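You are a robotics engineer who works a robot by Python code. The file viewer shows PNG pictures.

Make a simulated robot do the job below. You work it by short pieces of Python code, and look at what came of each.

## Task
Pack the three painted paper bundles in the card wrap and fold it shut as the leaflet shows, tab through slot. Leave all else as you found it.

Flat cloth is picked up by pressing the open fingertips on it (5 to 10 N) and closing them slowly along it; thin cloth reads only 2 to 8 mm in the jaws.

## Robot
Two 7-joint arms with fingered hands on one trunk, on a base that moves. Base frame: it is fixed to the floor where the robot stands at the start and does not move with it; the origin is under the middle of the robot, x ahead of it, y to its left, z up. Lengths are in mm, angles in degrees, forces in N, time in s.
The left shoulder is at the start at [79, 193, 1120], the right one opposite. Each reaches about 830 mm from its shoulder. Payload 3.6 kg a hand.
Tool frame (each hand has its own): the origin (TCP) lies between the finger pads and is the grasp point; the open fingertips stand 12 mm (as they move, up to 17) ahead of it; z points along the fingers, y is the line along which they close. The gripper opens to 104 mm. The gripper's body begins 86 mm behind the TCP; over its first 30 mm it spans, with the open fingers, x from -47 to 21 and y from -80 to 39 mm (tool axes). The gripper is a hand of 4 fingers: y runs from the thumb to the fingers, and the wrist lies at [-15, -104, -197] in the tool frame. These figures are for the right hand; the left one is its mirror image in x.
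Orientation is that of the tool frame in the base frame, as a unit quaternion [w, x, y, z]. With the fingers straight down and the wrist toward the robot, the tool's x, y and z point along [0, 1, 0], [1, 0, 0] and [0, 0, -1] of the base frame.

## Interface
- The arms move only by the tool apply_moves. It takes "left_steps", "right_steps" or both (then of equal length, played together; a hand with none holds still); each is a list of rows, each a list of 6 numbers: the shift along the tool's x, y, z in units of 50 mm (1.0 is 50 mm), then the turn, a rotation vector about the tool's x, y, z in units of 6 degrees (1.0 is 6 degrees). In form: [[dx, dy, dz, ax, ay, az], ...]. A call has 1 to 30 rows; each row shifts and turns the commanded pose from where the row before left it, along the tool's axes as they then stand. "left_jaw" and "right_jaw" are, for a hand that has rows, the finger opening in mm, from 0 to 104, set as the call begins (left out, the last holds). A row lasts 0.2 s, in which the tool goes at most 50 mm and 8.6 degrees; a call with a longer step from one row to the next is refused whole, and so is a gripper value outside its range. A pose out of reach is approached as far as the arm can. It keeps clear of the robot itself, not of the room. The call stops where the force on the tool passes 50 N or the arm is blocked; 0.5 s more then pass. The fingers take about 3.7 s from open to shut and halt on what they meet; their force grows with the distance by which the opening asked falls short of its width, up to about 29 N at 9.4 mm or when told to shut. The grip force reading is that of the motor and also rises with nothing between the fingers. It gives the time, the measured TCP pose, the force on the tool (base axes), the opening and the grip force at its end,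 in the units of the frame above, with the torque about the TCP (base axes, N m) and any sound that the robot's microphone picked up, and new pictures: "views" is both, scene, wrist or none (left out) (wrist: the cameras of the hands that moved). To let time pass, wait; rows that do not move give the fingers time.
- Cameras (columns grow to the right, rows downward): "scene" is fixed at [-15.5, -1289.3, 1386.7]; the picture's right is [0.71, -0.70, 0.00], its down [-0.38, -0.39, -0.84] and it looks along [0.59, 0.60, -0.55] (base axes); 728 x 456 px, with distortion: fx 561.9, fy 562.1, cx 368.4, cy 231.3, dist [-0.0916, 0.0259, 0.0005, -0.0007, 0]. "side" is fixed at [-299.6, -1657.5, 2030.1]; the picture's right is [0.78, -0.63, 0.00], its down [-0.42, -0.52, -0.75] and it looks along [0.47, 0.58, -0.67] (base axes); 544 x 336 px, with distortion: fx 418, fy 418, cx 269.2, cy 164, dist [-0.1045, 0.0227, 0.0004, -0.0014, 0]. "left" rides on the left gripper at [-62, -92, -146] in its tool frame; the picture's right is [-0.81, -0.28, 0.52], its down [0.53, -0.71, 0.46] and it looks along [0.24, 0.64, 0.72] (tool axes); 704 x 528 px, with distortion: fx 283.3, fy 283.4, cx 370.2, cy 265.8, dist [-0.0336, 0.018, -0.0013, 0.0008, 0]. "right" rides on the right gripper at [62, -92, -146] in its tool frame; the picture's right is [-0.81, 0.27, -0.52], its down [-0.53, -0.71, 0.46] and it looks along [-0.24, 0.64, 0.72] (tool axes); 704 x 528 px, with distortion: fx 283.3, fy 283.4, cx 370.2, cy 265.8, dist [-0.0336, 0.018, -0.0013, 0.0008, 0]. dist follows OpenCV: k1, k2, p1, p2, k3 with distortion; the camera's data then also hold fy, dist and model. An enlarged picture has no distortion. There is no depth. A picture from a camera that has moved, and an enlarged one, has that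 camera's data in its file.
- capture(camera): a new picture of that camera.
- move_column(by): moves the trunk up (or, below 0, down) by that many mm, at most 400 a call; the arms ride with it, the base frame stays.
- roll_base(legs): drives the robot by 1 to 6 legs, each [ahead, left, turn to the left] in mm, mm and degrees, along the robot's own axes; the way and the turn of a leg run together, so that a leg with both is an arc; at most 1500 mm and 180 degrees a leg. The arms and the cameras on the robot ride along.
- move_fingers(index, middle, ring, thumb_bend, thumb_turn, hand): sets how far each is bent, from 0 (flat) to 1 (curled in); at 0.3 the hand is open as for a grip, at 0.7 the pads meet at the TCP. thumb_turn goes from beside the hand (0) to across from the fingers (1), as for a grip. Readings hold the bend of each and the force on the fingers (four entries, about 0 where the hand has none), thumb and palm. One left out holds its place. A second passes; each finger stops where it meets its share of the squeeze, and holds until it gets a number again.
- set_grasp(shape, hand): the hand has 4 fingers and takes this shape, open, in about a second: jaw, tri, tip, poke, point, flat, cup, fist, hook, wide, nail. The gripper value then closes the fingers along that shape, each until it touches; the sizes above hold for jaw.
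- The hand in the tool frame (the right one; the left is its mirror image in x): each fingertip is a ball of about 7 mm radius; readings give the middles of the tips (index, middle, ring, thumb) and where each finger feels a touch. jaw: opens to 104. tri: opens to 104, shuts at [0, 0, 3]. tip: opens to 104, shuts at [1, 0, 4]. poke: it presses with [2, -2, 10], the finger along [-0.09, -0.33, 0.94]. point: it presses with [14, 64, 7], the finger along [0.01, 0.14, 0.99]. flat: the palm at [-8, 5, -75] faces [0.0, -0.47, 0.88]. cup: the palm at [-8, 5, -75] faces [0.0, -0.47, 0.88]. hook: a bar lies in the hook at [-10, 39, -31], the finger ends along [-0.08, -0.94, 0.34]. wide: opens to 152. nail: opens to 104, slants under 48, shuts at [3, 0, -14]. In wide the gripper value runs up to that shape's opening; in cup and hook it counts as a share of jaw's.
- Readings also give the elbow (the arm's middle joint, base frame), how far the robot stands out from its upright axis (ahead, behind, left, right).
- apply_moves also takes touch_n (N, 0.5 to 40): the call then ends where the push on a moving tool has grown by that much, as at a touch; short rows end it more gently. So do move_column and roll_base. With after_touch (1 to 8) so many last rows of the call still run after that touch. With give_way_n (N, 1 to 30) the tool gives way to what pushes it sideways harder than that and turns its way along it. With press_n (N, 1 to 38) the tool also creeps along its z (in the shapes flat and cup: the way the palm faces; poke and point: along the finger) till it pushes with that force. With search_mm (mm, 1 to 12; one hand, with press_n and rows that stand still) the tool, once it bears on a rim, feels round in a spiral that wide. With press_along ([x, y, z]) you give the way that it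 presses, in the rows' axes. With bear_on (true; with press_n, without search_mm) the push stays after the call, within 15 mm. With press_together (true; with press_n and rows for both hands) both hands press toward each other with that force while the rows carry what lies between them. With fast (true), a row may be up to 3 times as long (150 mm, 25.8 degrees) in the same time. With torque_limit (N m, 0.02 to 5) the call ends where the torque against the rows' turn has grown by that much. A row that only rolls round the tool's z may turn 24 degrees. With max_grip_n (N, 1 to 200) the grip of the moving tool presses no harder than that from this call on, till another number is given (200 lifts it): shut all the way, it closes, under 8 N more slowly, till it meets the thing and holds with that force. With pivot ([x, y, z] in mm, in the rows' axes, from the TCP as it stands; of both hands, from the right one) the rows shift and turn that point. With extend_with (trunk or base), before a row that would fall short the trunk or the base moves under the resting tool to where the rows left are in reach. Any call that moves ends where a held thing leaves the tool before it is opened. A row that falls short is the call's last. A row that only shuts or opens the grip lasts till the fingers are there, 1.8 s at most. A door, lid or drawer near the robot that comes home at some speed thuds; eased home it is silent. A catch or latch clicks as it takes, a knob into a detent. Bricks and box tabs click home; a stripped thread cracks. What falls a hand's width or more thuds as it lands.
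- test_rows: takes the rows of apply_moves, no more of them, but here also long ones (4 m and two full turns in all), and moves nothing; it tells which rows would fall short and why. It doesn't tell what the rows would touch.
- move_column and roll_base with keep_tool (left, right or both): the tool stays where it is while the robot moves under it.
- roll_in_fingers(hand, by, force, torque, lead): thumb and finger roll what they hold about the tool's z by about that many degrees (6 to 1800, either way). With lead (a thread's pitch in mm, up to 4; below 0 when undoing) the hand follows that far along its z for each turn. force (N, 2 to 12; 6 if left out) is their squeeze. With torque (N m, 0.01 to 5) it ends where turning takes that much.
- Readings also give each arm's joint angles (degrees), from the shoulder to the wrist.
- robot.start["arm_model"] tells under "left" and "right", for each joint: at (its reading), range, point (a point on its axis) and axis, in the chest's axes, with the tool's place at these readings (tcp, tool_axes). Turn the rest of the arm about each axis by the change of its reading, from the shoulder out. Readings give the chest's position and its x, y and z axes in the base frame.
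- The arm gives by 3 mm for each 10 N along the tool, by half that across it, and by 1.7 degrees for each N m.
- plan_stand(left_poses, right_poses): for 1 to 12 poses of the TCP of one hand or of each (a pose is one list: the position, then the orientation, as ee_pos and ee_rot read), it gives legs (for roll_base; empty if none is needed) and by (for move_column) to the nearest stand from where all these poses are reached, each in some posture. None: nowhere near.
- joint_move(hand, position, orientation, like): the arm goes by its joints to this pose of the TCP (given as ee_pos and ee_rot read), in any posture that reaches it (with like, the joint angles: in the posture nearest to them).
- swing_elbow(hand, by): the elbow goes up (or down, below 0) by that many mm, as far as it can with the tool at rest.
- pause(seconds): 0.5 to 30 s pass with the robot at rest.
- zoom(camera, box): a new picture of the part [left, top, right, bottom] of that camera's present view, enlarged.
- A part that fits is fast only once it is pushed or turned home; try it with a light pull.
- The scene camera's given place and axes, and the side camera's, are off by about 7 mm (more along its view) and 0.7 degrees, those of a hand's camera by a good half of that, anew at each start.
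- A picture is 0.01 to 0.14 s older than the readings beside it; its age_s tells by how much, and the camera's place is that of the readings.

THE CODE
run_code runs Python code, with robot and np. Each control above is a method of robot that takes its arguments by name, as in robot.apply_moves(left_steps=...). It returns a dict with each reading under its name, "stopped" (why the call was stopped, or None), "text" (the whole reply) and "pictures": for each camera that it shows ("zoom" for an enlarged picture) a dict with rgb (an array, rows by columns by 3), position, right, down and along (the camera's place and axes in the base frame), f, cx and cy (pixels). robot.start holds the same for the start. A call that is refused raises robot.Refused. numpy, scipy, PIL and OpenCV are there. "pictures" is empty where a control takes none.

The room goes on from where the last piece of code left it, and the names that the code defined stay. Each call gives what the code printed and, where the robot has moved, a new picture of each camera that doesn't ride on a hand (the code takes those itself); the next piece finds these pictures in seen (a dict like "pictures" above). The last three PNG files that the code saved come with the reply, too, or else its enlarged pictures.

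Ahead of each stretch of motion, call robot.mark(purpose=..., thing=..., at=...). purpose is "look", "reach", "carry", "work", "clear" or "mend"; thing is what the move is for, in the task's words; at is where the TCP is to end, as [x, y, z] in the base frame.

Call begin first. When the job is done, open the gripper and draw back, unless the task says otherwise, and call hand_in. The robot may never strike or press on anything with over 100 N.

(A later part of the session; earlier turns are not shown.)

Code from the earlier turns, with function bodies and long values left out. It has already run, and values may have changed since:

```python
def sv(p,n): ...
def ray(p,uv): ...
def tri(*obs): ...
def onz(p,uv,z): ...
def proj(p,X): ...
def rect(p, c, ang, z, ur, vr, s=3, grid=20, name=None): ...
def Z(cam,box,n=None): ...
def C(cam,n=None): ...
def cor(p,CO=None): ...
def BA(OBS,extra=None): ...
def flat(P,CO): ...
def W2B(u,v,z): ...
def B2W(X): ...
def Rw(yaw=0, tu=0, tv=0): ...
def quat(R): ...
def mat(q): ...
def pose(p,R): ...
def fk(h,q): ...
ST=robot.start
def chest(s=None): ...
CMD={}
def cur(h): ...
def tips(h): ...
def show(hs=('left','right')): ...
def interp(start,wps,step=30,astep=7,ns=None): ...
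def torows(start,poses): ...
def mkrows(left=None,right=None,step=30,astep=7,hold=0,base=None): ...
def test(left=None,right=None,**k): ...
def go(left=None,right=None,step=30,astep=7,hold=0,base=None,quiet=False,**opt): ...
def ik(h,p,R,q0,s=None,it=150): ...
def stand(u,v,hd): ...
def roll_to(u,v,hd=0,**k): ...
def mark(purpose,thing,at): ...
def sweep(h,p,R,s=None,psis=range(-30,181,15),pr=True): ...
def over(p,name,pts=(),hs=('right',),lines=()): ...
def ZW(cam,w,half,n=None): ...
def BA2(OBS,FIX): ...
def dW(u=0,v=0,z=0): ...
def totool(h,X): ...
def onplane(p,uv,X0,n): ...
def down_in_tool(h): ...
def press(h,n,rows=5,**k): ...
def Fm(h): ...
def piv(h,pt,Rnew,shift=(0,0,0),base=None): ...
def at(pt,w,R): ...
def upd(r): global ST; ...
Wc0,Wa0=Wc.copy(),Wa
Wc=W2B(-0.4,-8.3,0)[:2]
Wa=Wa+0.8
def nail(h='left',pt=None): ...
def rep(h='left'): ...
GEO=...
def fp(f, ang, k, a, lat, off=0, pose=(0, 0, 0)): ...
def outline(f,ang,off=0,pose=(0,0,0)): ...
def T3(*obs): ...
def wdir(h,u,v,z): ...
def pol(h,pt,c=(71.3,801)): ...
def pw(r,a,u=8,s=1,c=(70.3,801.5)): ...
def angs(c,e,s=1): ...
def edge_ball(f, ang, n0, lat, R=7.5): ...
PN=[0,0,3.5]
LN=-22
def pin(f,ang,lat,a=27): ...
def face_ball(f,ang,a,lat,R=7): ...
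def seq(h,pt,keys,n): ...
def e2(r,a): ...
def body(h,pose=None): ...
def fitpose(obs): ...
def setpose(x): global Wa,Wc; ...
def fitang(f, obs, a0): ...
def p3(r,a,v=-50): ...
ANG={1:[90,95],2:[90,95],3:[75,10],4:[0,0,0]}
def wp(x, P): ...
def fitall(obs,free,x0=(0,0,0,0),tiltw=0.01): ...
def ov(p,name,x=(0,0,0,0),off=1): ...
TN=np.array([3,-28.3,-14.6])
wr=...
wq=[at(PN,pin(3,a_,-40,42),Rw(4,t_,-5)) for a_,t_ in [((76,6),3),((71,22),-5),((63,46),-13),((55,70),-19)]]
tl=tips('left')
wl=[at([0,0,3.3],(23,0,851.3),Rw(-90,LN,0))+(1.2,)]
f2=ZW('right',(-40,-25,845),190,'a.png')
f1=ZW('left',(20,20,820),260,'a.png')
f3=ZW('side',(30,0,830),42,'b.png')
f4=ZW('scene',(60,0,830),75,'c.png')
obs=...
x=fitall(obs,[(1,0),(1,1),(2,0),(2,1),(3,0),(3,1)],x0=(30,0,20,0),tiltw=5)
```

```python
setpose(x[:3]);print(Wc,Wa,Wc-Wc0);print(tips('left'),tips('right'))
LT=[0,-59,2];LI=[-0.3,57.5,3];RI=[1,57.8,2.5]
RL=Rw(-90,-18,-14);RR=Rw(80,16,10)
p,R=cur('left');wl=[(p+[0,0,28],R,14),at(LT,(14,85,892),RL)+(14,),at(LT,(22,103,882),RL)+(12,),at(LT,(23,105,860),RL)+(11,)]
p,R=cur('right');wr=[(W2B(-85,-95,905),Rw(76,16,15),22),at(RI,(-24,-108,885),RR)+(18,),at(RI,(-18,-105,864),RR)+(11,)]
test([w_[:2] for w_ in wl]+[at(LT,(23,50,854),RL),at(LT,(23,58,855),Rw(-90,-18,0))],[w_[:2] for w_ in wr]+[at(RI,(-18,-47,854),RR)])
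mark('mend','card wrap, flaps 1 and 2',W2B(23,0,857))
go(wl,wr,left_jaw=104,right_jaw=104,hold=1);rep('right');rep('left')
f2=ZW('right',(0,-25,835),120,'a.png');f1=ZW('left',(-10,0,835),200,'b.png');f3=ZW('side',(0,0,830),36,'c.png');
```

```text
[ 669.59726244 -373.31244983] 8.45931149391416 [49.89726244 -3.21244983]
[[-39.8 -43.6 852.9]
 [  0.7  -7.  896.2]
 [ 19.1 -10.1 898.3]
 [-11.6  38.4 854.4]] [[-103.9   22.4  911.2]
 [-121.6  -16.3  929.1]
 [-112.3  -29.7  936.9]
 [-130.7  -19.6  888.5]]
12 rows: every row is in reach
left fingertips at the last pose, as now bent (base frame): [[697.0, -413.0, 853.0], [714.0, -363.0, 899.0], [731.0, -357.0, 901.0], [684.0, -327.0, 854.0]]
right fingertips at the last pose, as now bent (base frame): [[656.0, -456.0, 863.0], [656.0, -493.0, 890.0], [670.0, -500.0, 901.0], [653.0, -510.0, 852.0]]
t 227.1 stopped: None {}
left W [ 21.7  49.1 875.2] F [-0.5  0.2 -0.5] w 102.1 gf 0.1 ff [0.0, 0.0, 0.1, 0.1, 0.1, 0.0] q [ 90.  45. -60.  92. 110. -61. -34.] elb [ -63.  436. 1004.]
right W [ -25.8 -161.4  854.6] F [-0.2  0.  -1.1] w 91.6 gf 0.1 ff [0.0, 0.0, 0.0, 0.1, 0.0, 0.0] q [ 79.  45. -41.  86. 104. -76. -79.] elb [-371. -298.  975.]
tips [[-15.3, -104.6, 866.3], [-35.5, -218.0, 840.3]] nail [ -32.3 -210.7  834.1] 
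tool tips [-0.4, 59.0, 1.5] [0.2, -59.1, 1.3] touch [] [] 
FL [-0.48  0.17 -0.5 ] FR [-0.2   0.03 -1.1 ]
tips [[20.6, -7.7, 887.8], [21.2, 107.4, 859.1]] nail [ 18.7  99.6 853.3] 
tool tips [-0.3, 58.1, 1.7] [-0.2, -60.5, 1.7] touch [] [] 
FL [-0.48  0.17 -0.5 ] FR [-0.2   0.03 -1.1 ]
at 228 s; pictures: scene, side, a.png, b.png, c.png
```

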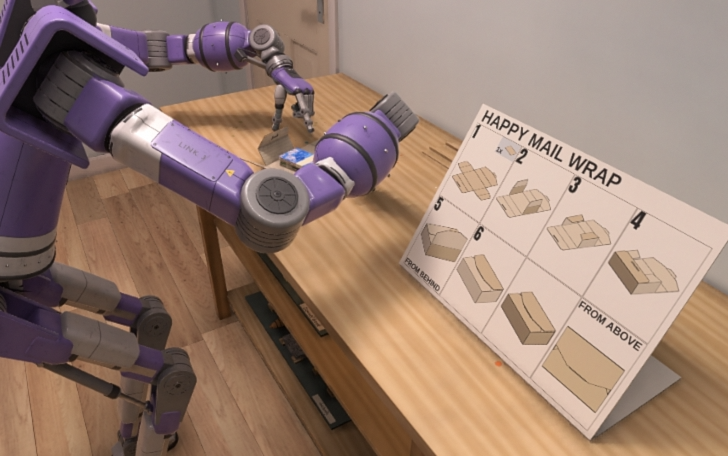

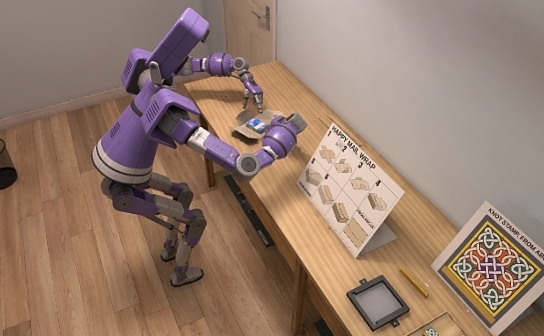

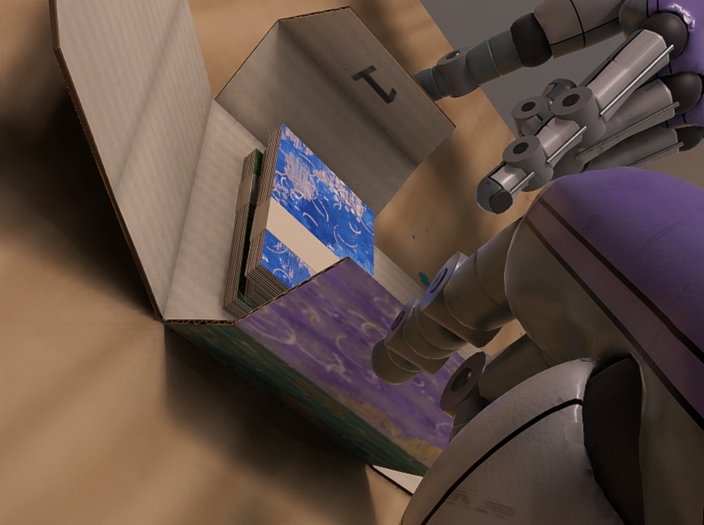

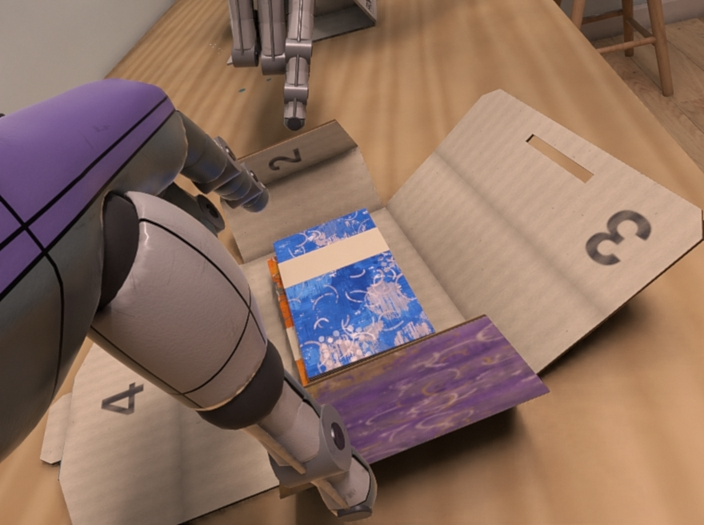

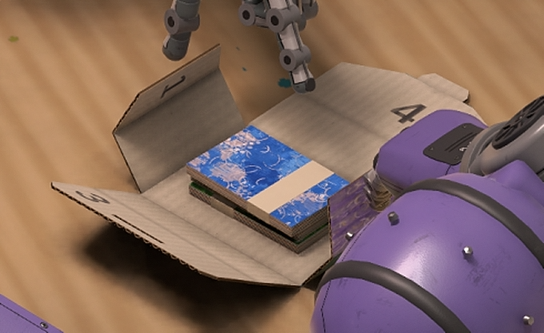

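```python
show()
```

```text
t 227.1 stopped: None {}
left W [ 21.7  49.1 875.2] F [-0.5  0.2 -0.5] w 102.1 gf 0.1 ff [0.0, 0.0, 0.1, 0.1, 0.1, 0.0] q [ 90.  45. -60.  92. 110. -61. -34.] elb [ -63.  436. 1004.]
right W [ -25.8 -161.4  854.6] F [-0.2  0.  -1.1] w 91.6 gf 0.1 ff [0.0, 0.0, 0.0, 0.1, 0.0, 0.0] q [ 79.  45. -41.  86. 104. -76. -79.] elb [-371. -298.  975.]
at 228 s; pictures: none, as the robot has not moved
```

```python
pl=C('left','l.png');pr=C('right','r.png');ps=ZW('scene',(0,0,830),90,'s.png')
rep('left');rep('right')
print(GEO,ANG)
```

```text
tips [[20.6, -7.7, 887.8], [21.2, 107.4, 859.1]] nail [ 18.7  99.6 853.3] 
tool tips [-0.3, 58.1, 1.7] [-0.2, -60.5, 1.7] touch [] [] 
FL [-0.48  0.17 -0.5 ] FR [-0.2   0.03 -1.1 ]
tips [[-15.3, -104.6, 866.3], [-35.5, -218.0, 840.3]] nail [ -32.3 -210.7  834.1] 
tool tips [-0.4, 59.0, 1.5] [0.2, -59.1, 1.3] touch [] [] 
FL [-0.48  0.17 -0.5 ] FR [-0.2   0.03 -1.1 ]
{1: {'d': (0, 1), 's': 70.3, 'L': [43.3, 34]}, 2: {'d': (0, -1), 's': 70.3, 'L': [43.3, 34]}, 3: {'d': (-1, 0), 's': 49.5, 'L': [46.5, 49.5]}, 4: {'d': (1, 0), 's': 49.5, 'L': [48.3, 63.5, 13]}} {1: [np.float64(58.620917471631635), np.float64(56.37317302866934)], 2: [np.float64(54.34865025762844), np.float64(60.119267204271495)], 3: [np.float64(26.241190138248765), np.float64(17.63357295308219)], 4: [0, 0, 0]}
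at 231 s; pictures: l.png, r.png, s.png
```

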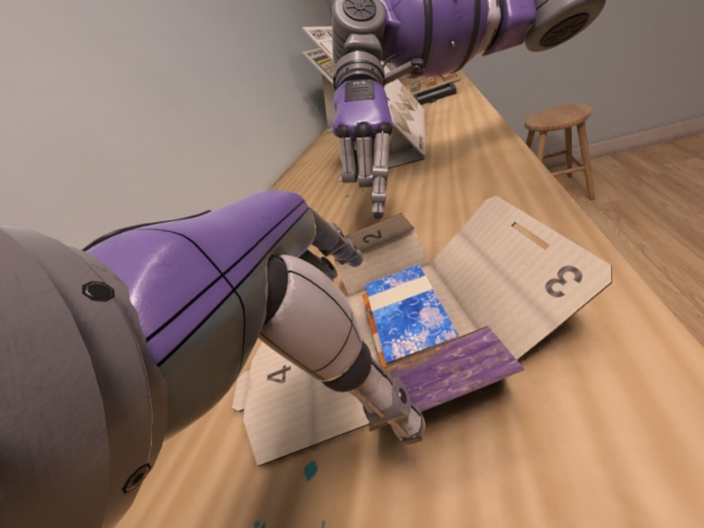

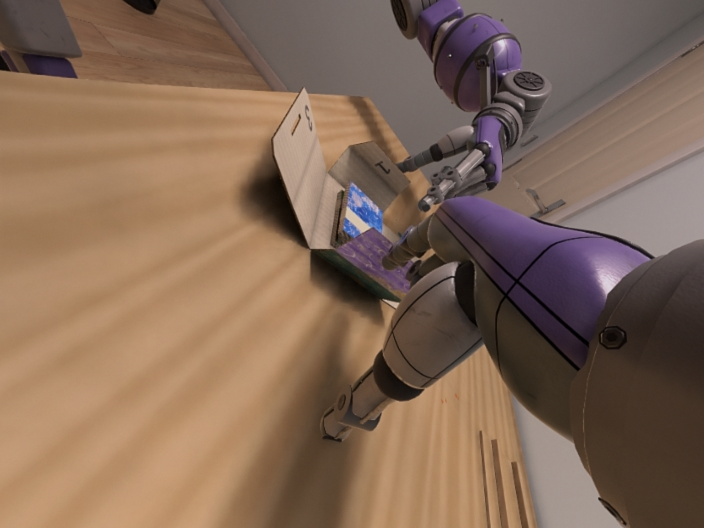

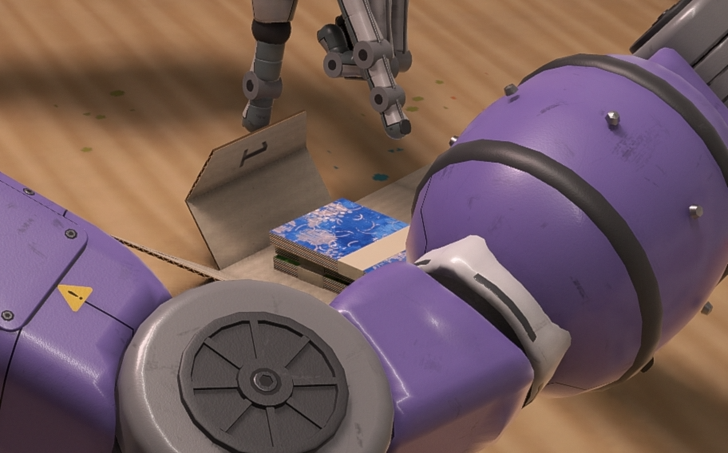

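```python
LT=[0,-60,2];RI=[-0.4,59,1.5];LI=[-0.3,58.1,1.7]
Lw=[at(LT,(22,97,858),RL),at(LT,(23,88,859),RL),at(LT,(23,80,859.5),RL),at(LT,(23,71,858.7),RL),at(LT,(23,62,857),RL)]
Rw_=[at(RI,(-17,-96,862),RR),at(RI,(-18,-85,863.5),RR),at(RI,(-18,-75,864.5),RR),at(RI,(-18,-65,863),RR),at(RI,(-18,-57,860.6),RR)]
mark('work','card wrap side flaps 1 and 2',Lw[-1][0])
r=go(Lw,Rw_,step=6,hold=2)
rep('left');rep('right')
pl=C('left','l.png');pr=C('right','r.png');ps=ZW('scene',(0,0,830),90,'s.png')
```

```text
t 234.1 stopped: None {}
left W [ 24.6   4.  874.8] F [0.6 0.3 0.4] w 99.7 gf 0.1 ff [0.0, 0.1, 0.0, 0.0, 0.5, 0.0] q [ 92.  37. -62.  88. 106. -60. -30.] elb [ -50.  396. 1002.]
right W [ -28.2 -114.4  848.9] F [-0.1 -0.8  0.7] w 91.0 gf 0.0 ff [0.8, 0.1, 0.0, 0.1, 0.0, 0.1] q [ 78.  44. -44.  94. 101. -71. -73.] elb [-371. -290.  965.]
tips [[24.2, -52.7, 887.3], [24.3, 61.2, 859.1]] nail [ 21.9  53.4 853.3] 
tool tips [-0.3, 58.1, 1.7] [0.6, -59.3, 1.4] touch [None, None, None, [2.3, -57.2, 8.0]] [[23.9, 57.6, 853.0]] 
FL [0.03 0.24 0.28] FR [ 0.14 -0.13  0.53]
tips [[-18.2, -62.6, 857.4], [-37.9, -171.0, 834.9]] nail [ -34.6 -163.7  828.8] 
tool tips [-0.3, 53.3, 3.2] [0.2, -59.1, 1.3] touch [[2.7, 58.9, 9.6], None, None, None] [[-18.3, -55.5, 851.8]] 
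FL [0.03 0.24 0.28] FR [ 0.14 -0.13  0.53]
at 235 s; pictures: scene, side, l.png, r.png, s.png
```

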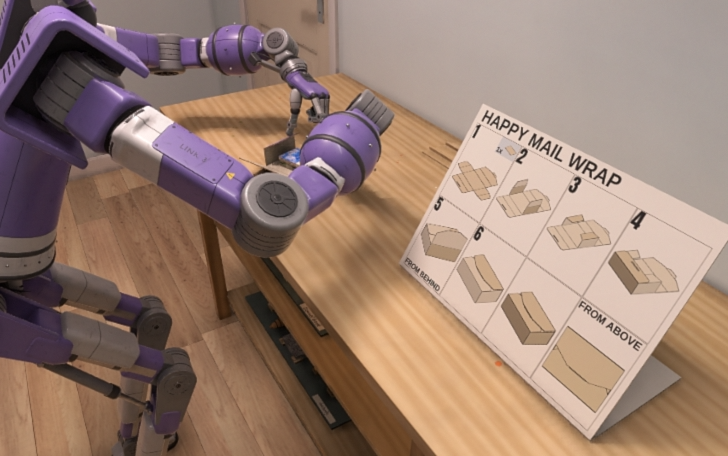

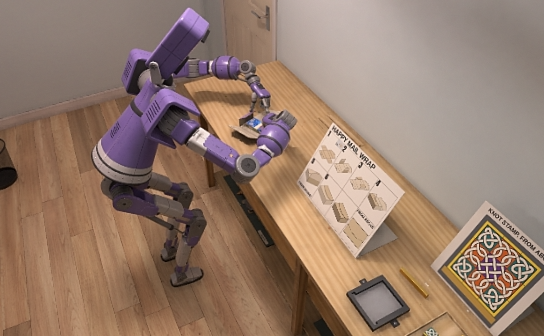

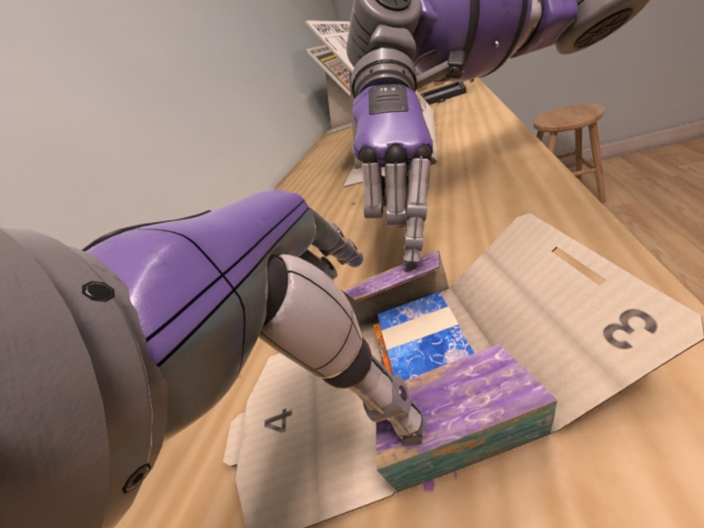

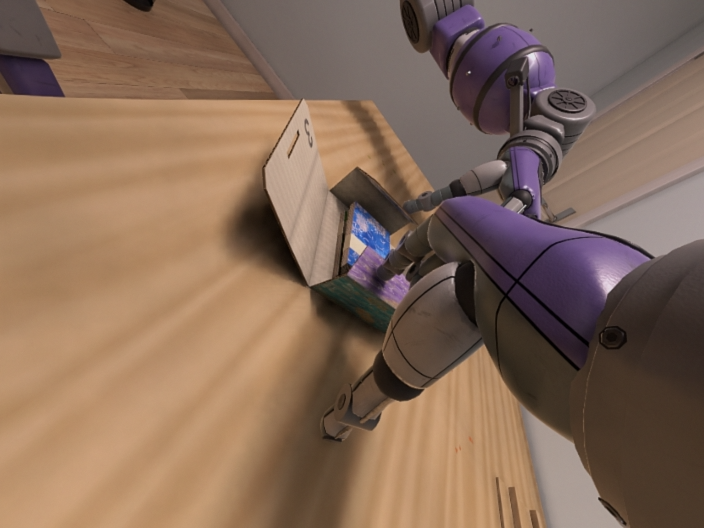

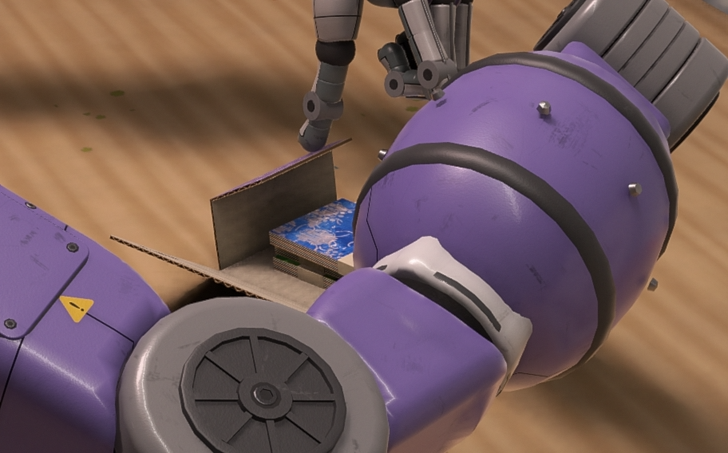

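```python
pz=Z('left',[320,220,600,430],'lz.png');pz2=Z('left',[340,320,600,515],'lz2.png');pz3=Z('right',[270,150,470,300],'rz.png')
ANG[1]=[83,68];ANG[2]=[80,75]
ov(pz,'lz.png');ov(pz2,'lz2.png');ov(ps,'s.png')
```

```text
at 238 s; pictures: lz.png, lz2.png, s.png
```

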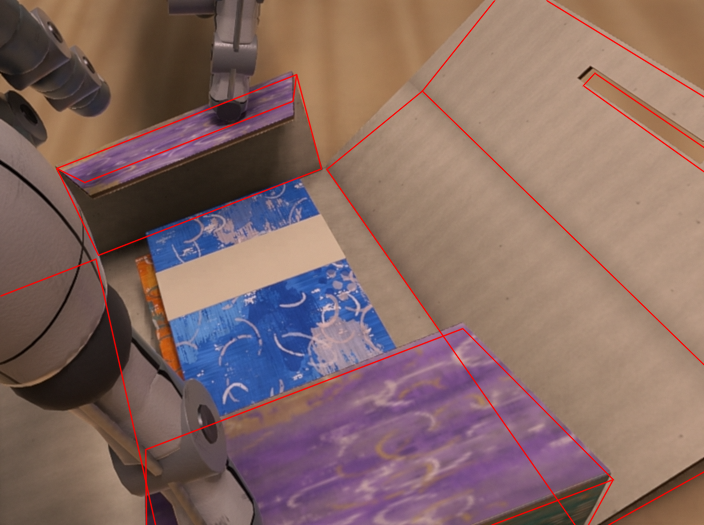

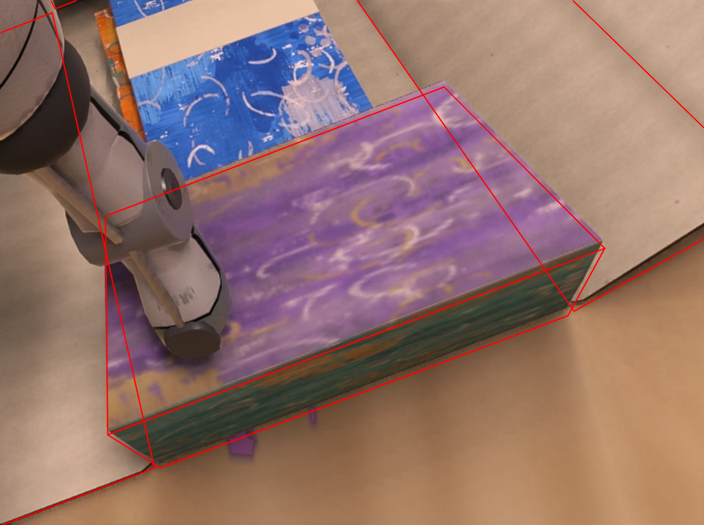

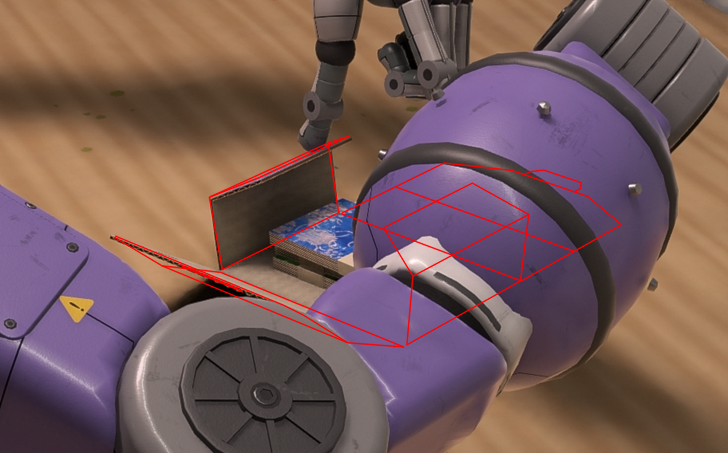

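```python
RL1=Rw(-90,-18,-10);RL2=Rw(-90,-18,-4)
Lw=[at(LT,(23,57,855.5),RL),at(LT,(23,54,853.8),RL1),at(LT,(23,57,853.5),RL2)]
Rw_=[at(RI,(-18,-51,859),RR),at(RI,(-18,-46,857),RR),at(RI,(-18,-44,855.8),RR)]
mark('work','card wrap side flaps 1 and 2',Lw[-1][0])
r=go(Lw,Rw_,step=4,astep=2,hold=2)
rep('left');rep('right')
pz=Z('left',[320,220,640,520],'lz.png');pr=Z('right',[240,150,470,350],'r.png');ps=ZW('scene',(0,0,830),90,'s.png')
ANG[1]=[90,85];ANG[2]=[90,90]
ov(pz,'lz.png');ov(pr,'r.png');ov(ps,'s.png')
```

```text
t 240.3 stopped: None {}
left W [ 24.3  -1.  859.1] F [-0.4  0.4  1.2] w 99.7 gf 0.1 ff [0.1, 0.0, 0.0, 0.0, 0.7, 0.0] q [ 98.  33. -68.  83. 102. -64. -24.] elb [ -38.  365. 1017.]
right W [ -30.  -101.   844.5] F [ 1.  -0.9 -0.7] w 89.9 gf 0.0 ff [0.8, 0.2, 0.0, 0.0, 0.0, 0.0] q [ 77.  43. -45.  96. 100. -70. -71.] elb [-368. -287.  965.]
tips [[23.4, -59.0, 861.7], [24.6, 62.8, 856.0]] nail [ 22.2  56.1 849. ] 
tool tips [-0.3, 58.1, 1.7] [-0.3, -63.8, -1.4] touch [None, None, None, [2.5, -62.3, 5.1]] [[25.3, 60.8, 849.1]] 
FL [-0.2   0.33  0.98] FR [ 0.2  -0.32  0.79]
tips [[-20.2, -50.5, 852.3], [-39.8, -157.5, 830.1]] nail [ -36.6 -150.2  824. ] 
tool tips [0.1, 51.9, 3.9] [0.2, -59.1, 1.3] touch [[2.8, 50.0, 9.5], None, None, None] [[-21.5, -50.7, 845.9]] 
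FL [-0.2   0.33  0.98] FR [ 0.2  -0.32  0.79]
at 241 s; pictures: scene, side, lz.png, r.png, s.png
```

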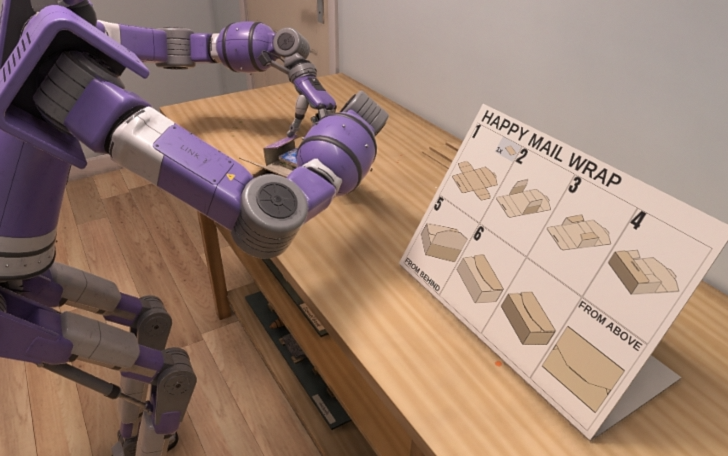

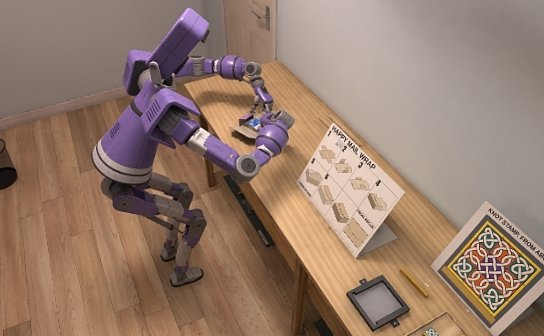

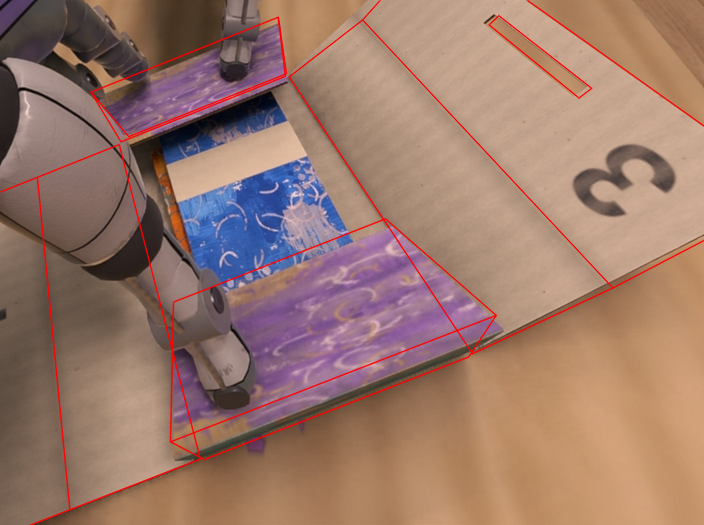

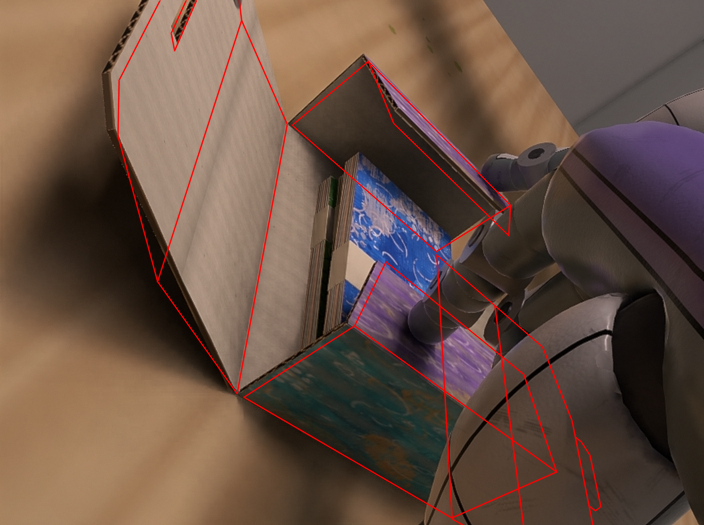

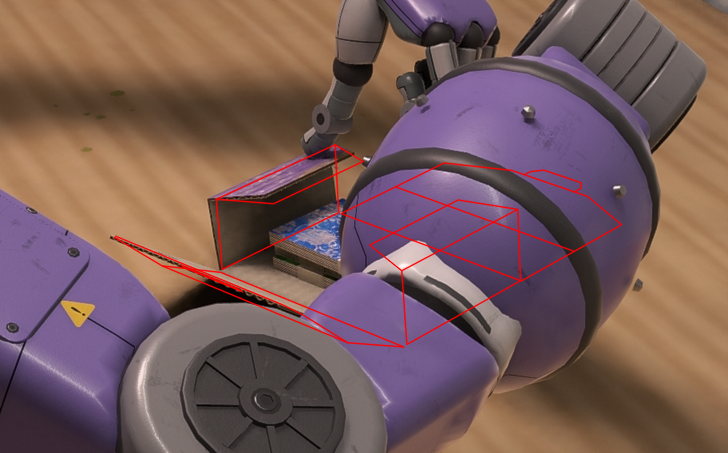

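```python
LT2=ST['left_fingertips'][3]
RL3=Rw(-90,-18,-0.5)
Lw=[at(LT2,(24,60,855),Rw(-90,-18,-3)),at(LT2,(24,59.5,852.3),RL3)]
print(B2W(Lw[-1][0]+RL3@np.array(LI)))
r=go(Lw,None,step=3,astep=1.3,hold=3)
rep('left');rep('right')
pz=Z('left',[320,220,640,520],'lz.png');pr=Z('right',[240,150,470,350],'r.png');ps=ZW('scene',(0,0,830),90,'s.png')
ANG[1]=[86,90];ANG[2]=[90,90]
ov(pz,'lz.png');ov(pr,'r.png');ov(ps,'s.png')
```

```text
[ 23.  -62.4 850.4]
t 245.2 stopped: None {}
left W [ 23.2  -5.3 852.4] F [ 0.7 -0.6  3.4] w 99.8 gf 0.1 ff [1.4, 0.0, 0.1, 0.0, 1.4, 0.0] q [ 99.  31. -70.  82. 100. -66. -22.] elb [ -38.  355. 1019.]
tips [[22.8, -64.2, 850.9], [24.3, 58.9, 853.6]] nail [ 21.9  52.6 846.1] 
tool tips [0.2, 58.9, 2.3] [0.6, -64.1, -2.3] touch [[1.3, 59.0, 7.5], None, None, [2.9, -63.9, 4.6]] [[22.3, -64.4, 845.6], [24.4, 58.6, 846.3]] 
FL [0.1  0.28 2.55] FR [ 0.35 -0.23  0.96]
tips [[-22.0, -51.7, 850.7], [-39.9, -157.4, 830.3]] nail [ -36.7 -150.1  824.2] 
tool tips [1.6, 49.9, 4.9] [0.2, -59.1, 1.3] touch [[1.9, 47.0, 9.8], None, None, None] [[-21.4, -53.6, 845.4]] 
FL [0.1  0.28 2.55] FR [ 0.35 -0.23  0.96]
at 246 s; pictures: scene, side, lz.png, r.png, s.png
```

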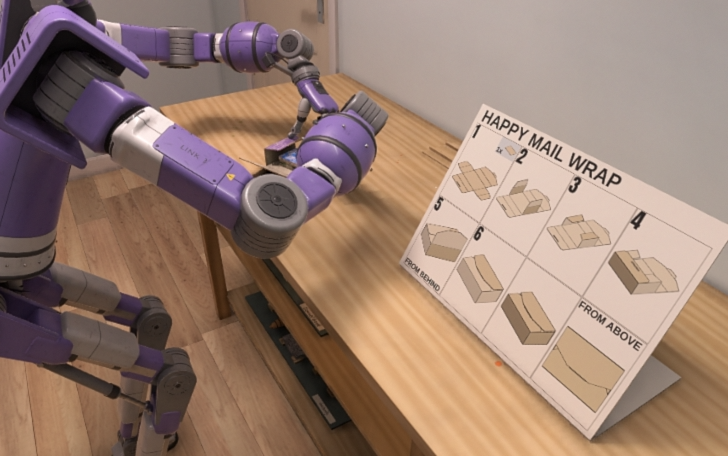

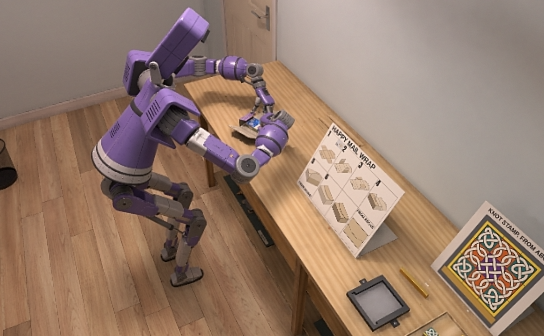

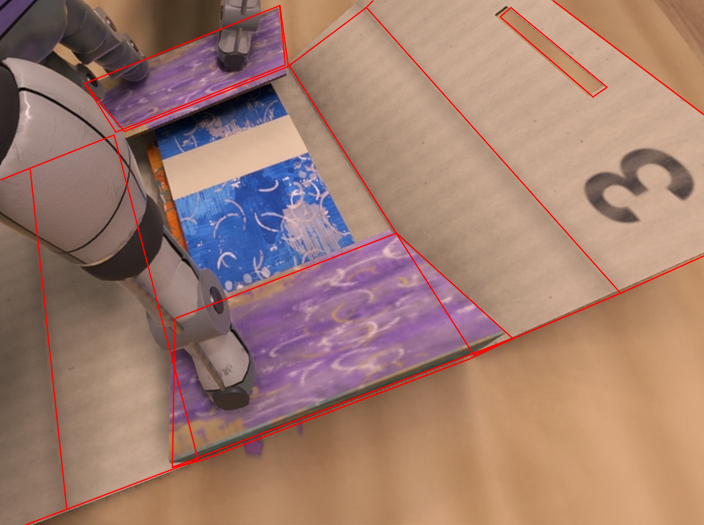

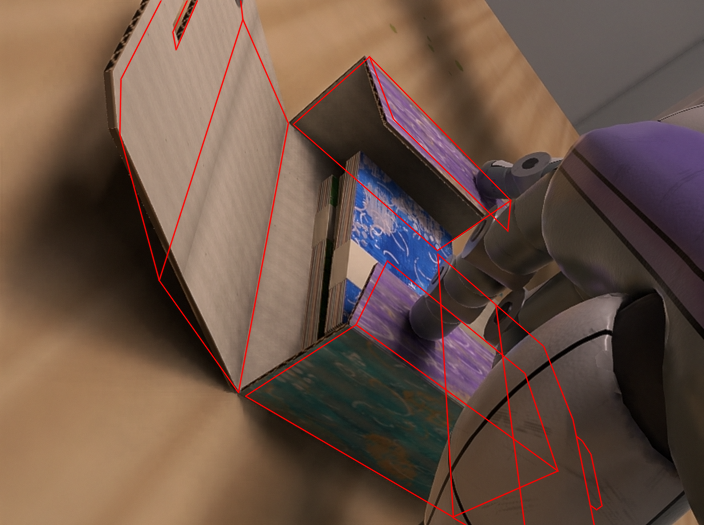

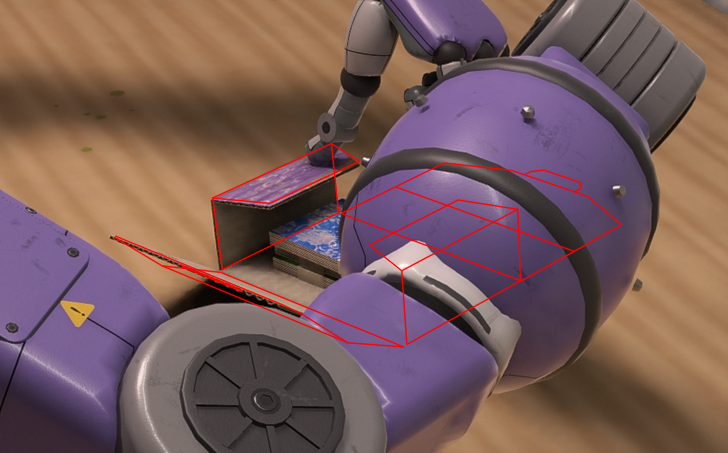

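```python
R3=Rw(62,20,4)
RIl=[1,51,4]
path=[at(RIl,(-26,-56,868),Rw(78,16,9)),at(RIl,(-90,-50,878),Rw(70,18,7)),at(RIl,(-140,-38,871),R3),at(RIl,(-146,-32,858),R3),at(RIl,(-141,-30,848),R3)]
sw=[(-133,-28,850),(-120,-28,861),(-104.5,-27,871.3),(-88,-27,880),(-70.6,-26,886),(-44.5,-26,886),(-29,-25,878),(-26,-25,867),(-27,-25,857)]
test(None,path+[at(RIl,w,R3) for w in sw],step=30)
for w in (path[-1],at(RIl,sw[4],R3),at(RIl,sw[-1],R3)):
    print(body('right',w),B2W(w[0]+w[1]@np.array([0,-59,1.3])))
print(body('left'))
```

```text
17 rows: every row is in reach
right fingertips at the last pose, as now bent (base frame): [[650.0, -395.0, 860.0], [623.0, -461.0, 895.0], [633.0, -472.0, 906.0], [614.0, -505.0, 834.0]]
{'iPIP': [-157.0, -32.0, 885.0], 'iMCP': [-184.0, -52.0, 914.0], 'mPIP': [-148.0, -46.0, 883.0], 'mDIP': [-160.0, -71.0, 871.0], 'rPIP': [-136.0, -56.0, 891.0], 'rMCP': [-152.0, -73.0, 926.0], 'tMCP': [-206.0, -120.0, 881.0], 'cam': [-306.0, -134.0, 940.0], 'wrist': [-265.0, -186.0, 1006.0]} [-189.6 -126.3  826.4]
{'iPIP': [-86.0, -28.0, 923.0], 'iMCP': [-113.0, -48.0, 952.0], 'mPIP': [-78.0, -42.0, 921.0], 'mDIP': [-89.0, -67.0, 909.0], 'rPIP': [-66.0, -52.0, 929.0], 'rMCP': [-82.0, -69.0, 964.0], 'tMCP': [-135.0, -116.0, 919.0], 'cam': [-236.0, -130.0, 978.0], 'wrist': [-194.0, -182.0, 1044.0]} [-119.2 -122.3  864.4]
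{'iPIP': [-43.0, -28.0, 894.0], 'iMCP': [-70.0, -47.0, 923.0], 'mPIP': [-34.0, -41.0, 892.0], 'mDIP': [-46.0, -66.0, 880.0], 'rPIP': [-22.0, -51.0, 900.0], 'rMCP': [-38.0, -68.0, 935.0], 'tMCP': [-92.0, -114.0, 890.0], 'cam': [-192.0, -129.0, 950.0], 'wrist': [-151.0, -181.0, 1015.0]} [ -75.6 -121.3  835.4]
{'iPIP': [31.0, -55.0, 888.0], 'iMCP': [38.0, -32.0, 926.0], 'mPIP': [42.0, -47.0, 880.0], 'mDIP': [41.0, -17.0, 875.0], 'rPIP': [60.0, -45.0, 879.0], 'rMCP': [77.0, -30.0, 915.0], 'tMCP': [38.0, 44.0, 905.0], 'cam': [8.0, 89.0, 1009.0], 'wrist': [97.0, 101.0, 1034.0]}
at 248 s; pictures: scene, side
```

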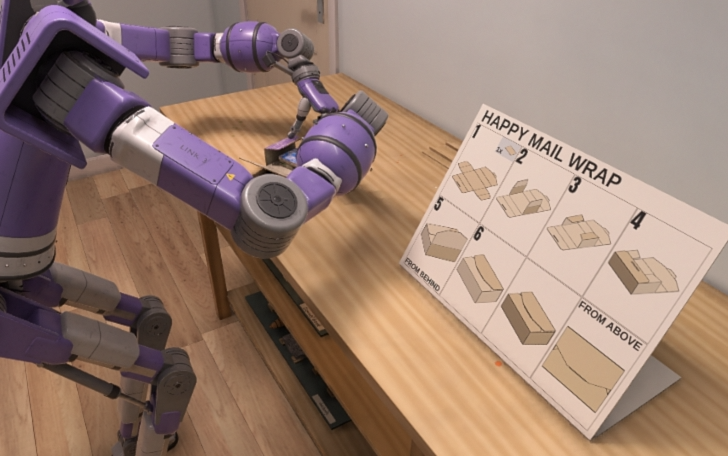

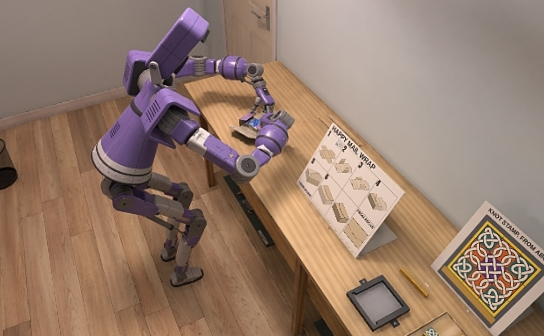

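```python
pL,RLc=CMD['left'] if 'left' in CMD else cur('left')
pL,RLc=cur('left')
path=[at(RIl,(-22,-53,856),RR)+(3,),at(RIl,(-24,-58,868),Rw(78,16,9))+(7,),at(RIl,(-90,-52,878),Rw(70,18,7)),at(RIl,(-141,-44,872),R3),at(RIl,(-148,-41,859),R3),at(RIl,(-143,-40,848),R3)]
mark('reach','card wrap flap 3',path[-1][0])
r=go([(pL+dW(0,0.7,-1.0),RLc)],path,step=18,hold=2)
rep('left');rep('right')
pz=Z('left',[320,180,700,520],'lz.png');pr=C('right','r.png');ps=ZW('scene',(0,0,830),90,'s.png')
ov(pz,'lz.png');ov(pr,'r.png');ov(ps,'s.png')
```

```text
t 252.2 stopped: None {}
left W [ 23.1  -4.7 852.7] F [0.3 1.1 5. ] w 94.6 gf 0.0 ff [3.7, 0.0, 0.0, 0.0, 1.1, 0.0] q [ 99.  31. -70.  82. 100. -66. -22.] elb [ -39.  355. 1020.]
right W [-165.5  -84.5  838.7] F [-0.8 -0.1 -0.1] w 99.0 gf 0.0 ff [0.1, 0.0, 0.0, 0.1, 0.0, 0.0] q [ 52.  73. -40. 135.  83. -39. -42.] elb [-520. -328. 1023.]
tips [[20.9, -58.6, 849.7], [23.8, 60.3, 853.3]] nail [ 21.4  54.  845.9] 
tool tips [-1.0, 53.8, 4.3] [0.4, -65.0, -1.8] touch [[0.9, 54.0, 7.9], None, None, [3.2, -64.7, 5.5]] [[21.6, -58.8, 845.7], [24.2, 59.9, 845.5]] 
FL [0.72 0.8  5.58] FR [ 0.3   0.07 -0.16]
tips [[-139.2, -34.0, 849.7], [-191.1, -135.8, 824.6]] nail [-185.7 -129.9  818.5] 
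tool tips [-0.4, 57.9, 1.8] [0.2, -59.1, 1.3] touch [] [] 
FL [0.72 0.8  5.58] FR [ 0.3   0.07 -0.16]
at 253 s; pictures: scene, side, lz.png, r.png, s.png
```

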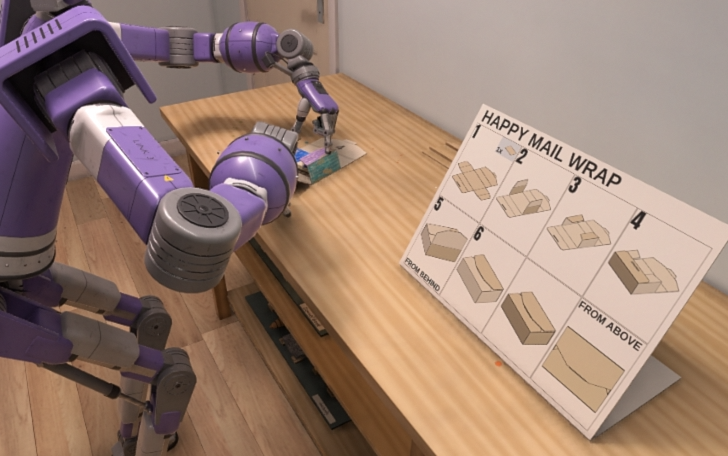

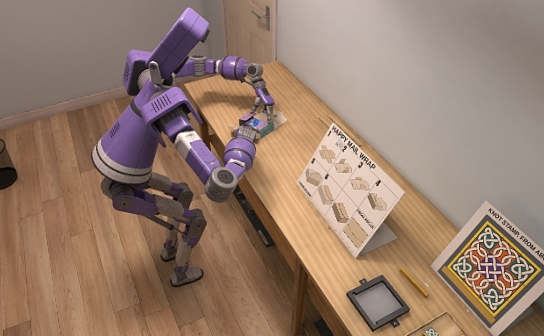

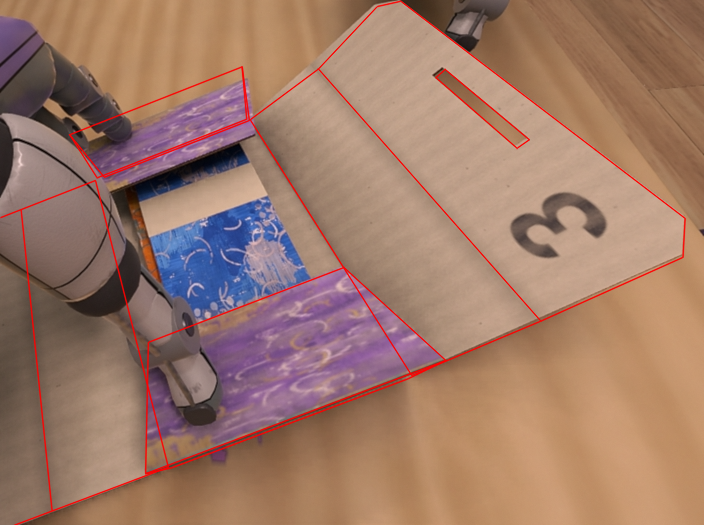

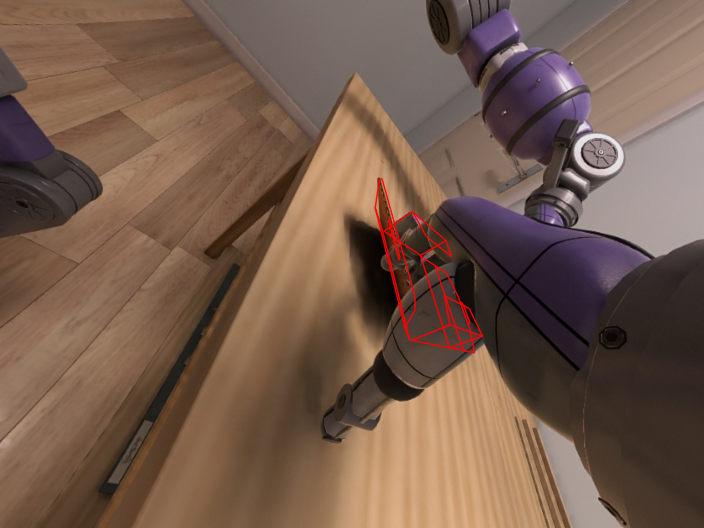

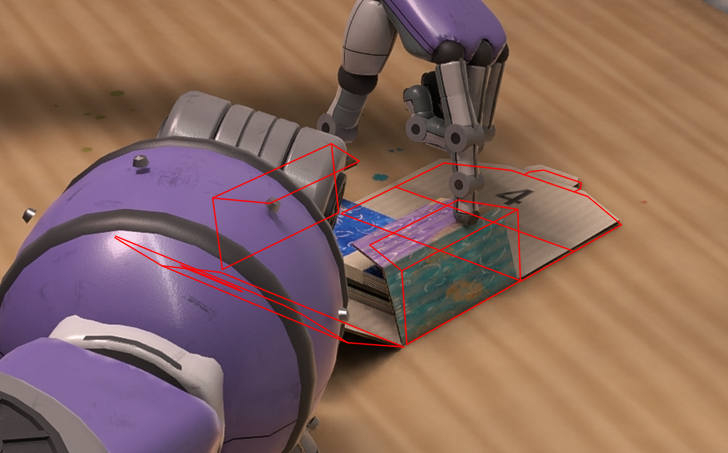

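```python
pL,RLc=CMD['left']
sw=[(-134,-40,848),(-121,-40,858),(-105,-40,870),(-88,-40,879.5),(-70.6,-40,885.5)]
Rp=[at(RIl,w,R3) for w in sw]
mark('work','card wrap flap 3',Rp[-1][0])
# left: pure shift of the commanded pose by -3 mm in v
kw,P=mkrows(None,Rp,7,7,2)
n=len(kw['right_steps']);d=cur('left')[1].T@dW(0,-3,0)/50/6
kw['left_steps']=[[*map(float,d),0,0,0]]*6+[[0]*6]*(n-6)
r=upd(robot.apply_moves(**kw));show()
rep('left');rep('right')
ANG[1]=[89,90];ANG[2]=[94,85];ANG[3]=[65,36]
pz=Z('left',[320,150,700,520],'lz.png');pr=C('right','r.png');ps=ZW('scene',(0,0,830),90,'s.png')
ov(pz,'lz.png');ov(pr,'r.png');ov(ps,'s.png')
```

```text
t 257.7 stopped: None {}
left W [ 22.7  -8.8 853.6] F [-0.2  0.5  5.6] w 95.2 gf 0.0 ff [5.7, 0.1, 0.0, 0.1, 0.8, 0.1] q [ 99.  31. -70.  81. 100. -66. -22.] elb [ -38.  355. 1019.]
right W [-93.  -85.9 877.7] F [-1.5  0.7  0.6] w 92.8 gf 0.0 ff [0.7, 0.0, 0.0, 0.0, 0.0, 0.1] q [ 67.  59. -40. 125.  84. -53. -39.] elb [-452. -320.  986.]
tips [[21.4, -59.1, 849.8], [23.2, 55.3, 854.3]] nail [ 20.8  49.  846.8] 
tool tips [0.1, 50.2, 4.9] [0.2, -64.1, -1.9] touch [[1.4, 50.6, 8.9], None, None, [3.0, -63.6, 4.9]] [[21.4, -59.6, 845.6], [23.8, 54.7, 846.9]] 
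FL [0.32 0.85 6.08] FR [-0.71  0.06  0.12]
tips [[-66.3, -35.8, 889.2], [-118.9, -137.0, 863.1]] nail [-113.4 -131.1  857.1] 
tool tips [-0.4, 57.9, 1.8] [0.2, -59.1, 1.3] touch [[-5.0, 65.5, 5.5], None, None, None] [[-57.9, -31.2, 888.7]] 
FL [0.32 0.85 6.08] FR [-0.71  0.06  0.12]
at 259 s; pictures: scene, side, lz.png, r.png, s.png
```

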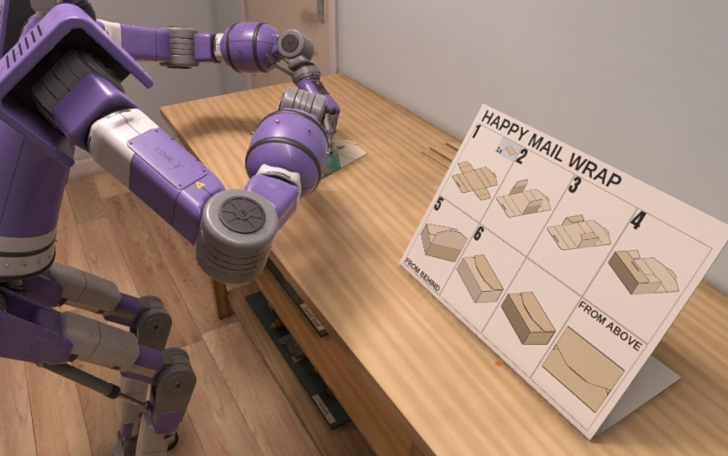

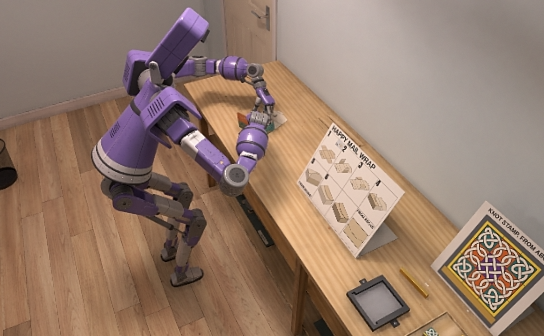

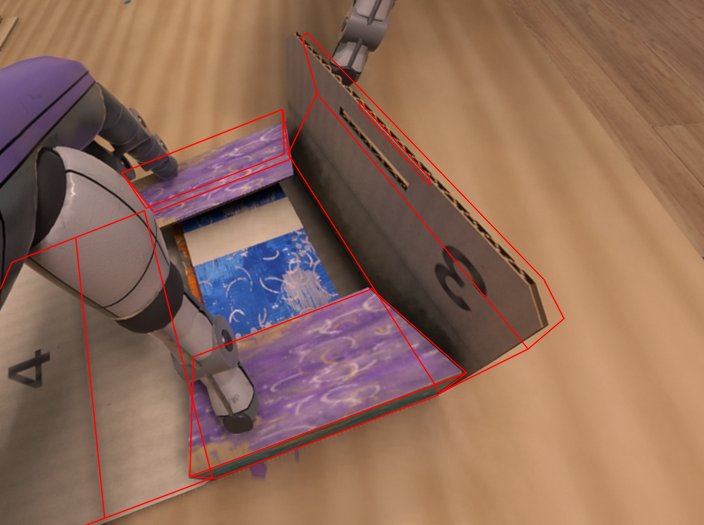

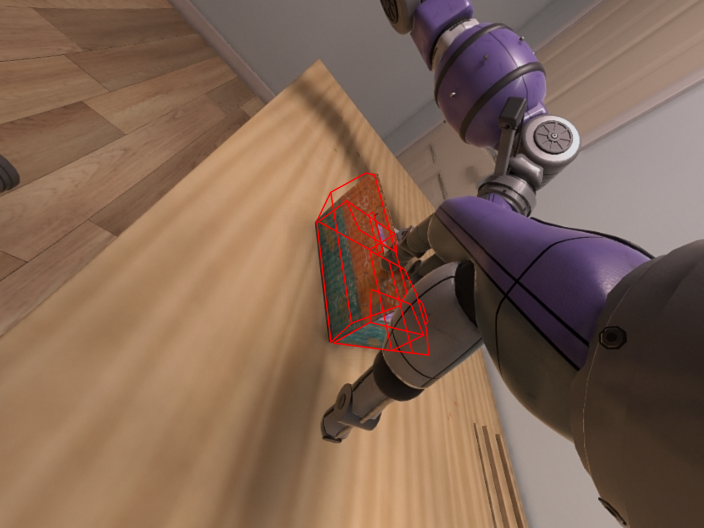

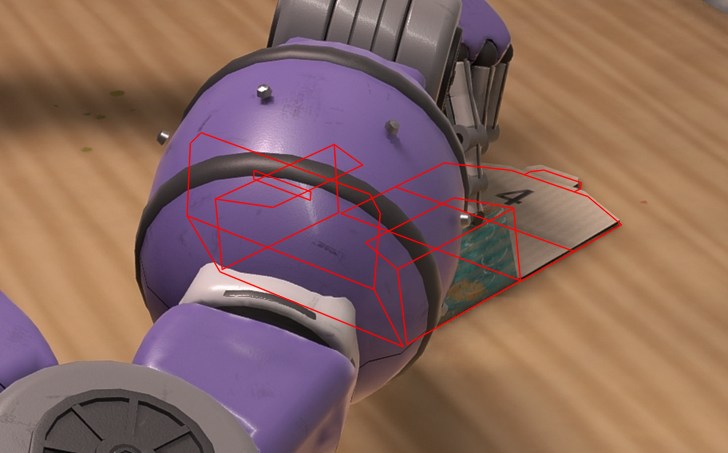

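```python
ANG[3]=[77,18]
pz=Z('left',[430,150,660,440],'lz.png');pr=Z('right',[280,160,470,360],'r.png')
sv(pr,'r0.png');ov(pz,'lz.png');ov(pr,'r.png')
```

```text
at 261 s; pictures: r0.png, lz.png, r.png
```

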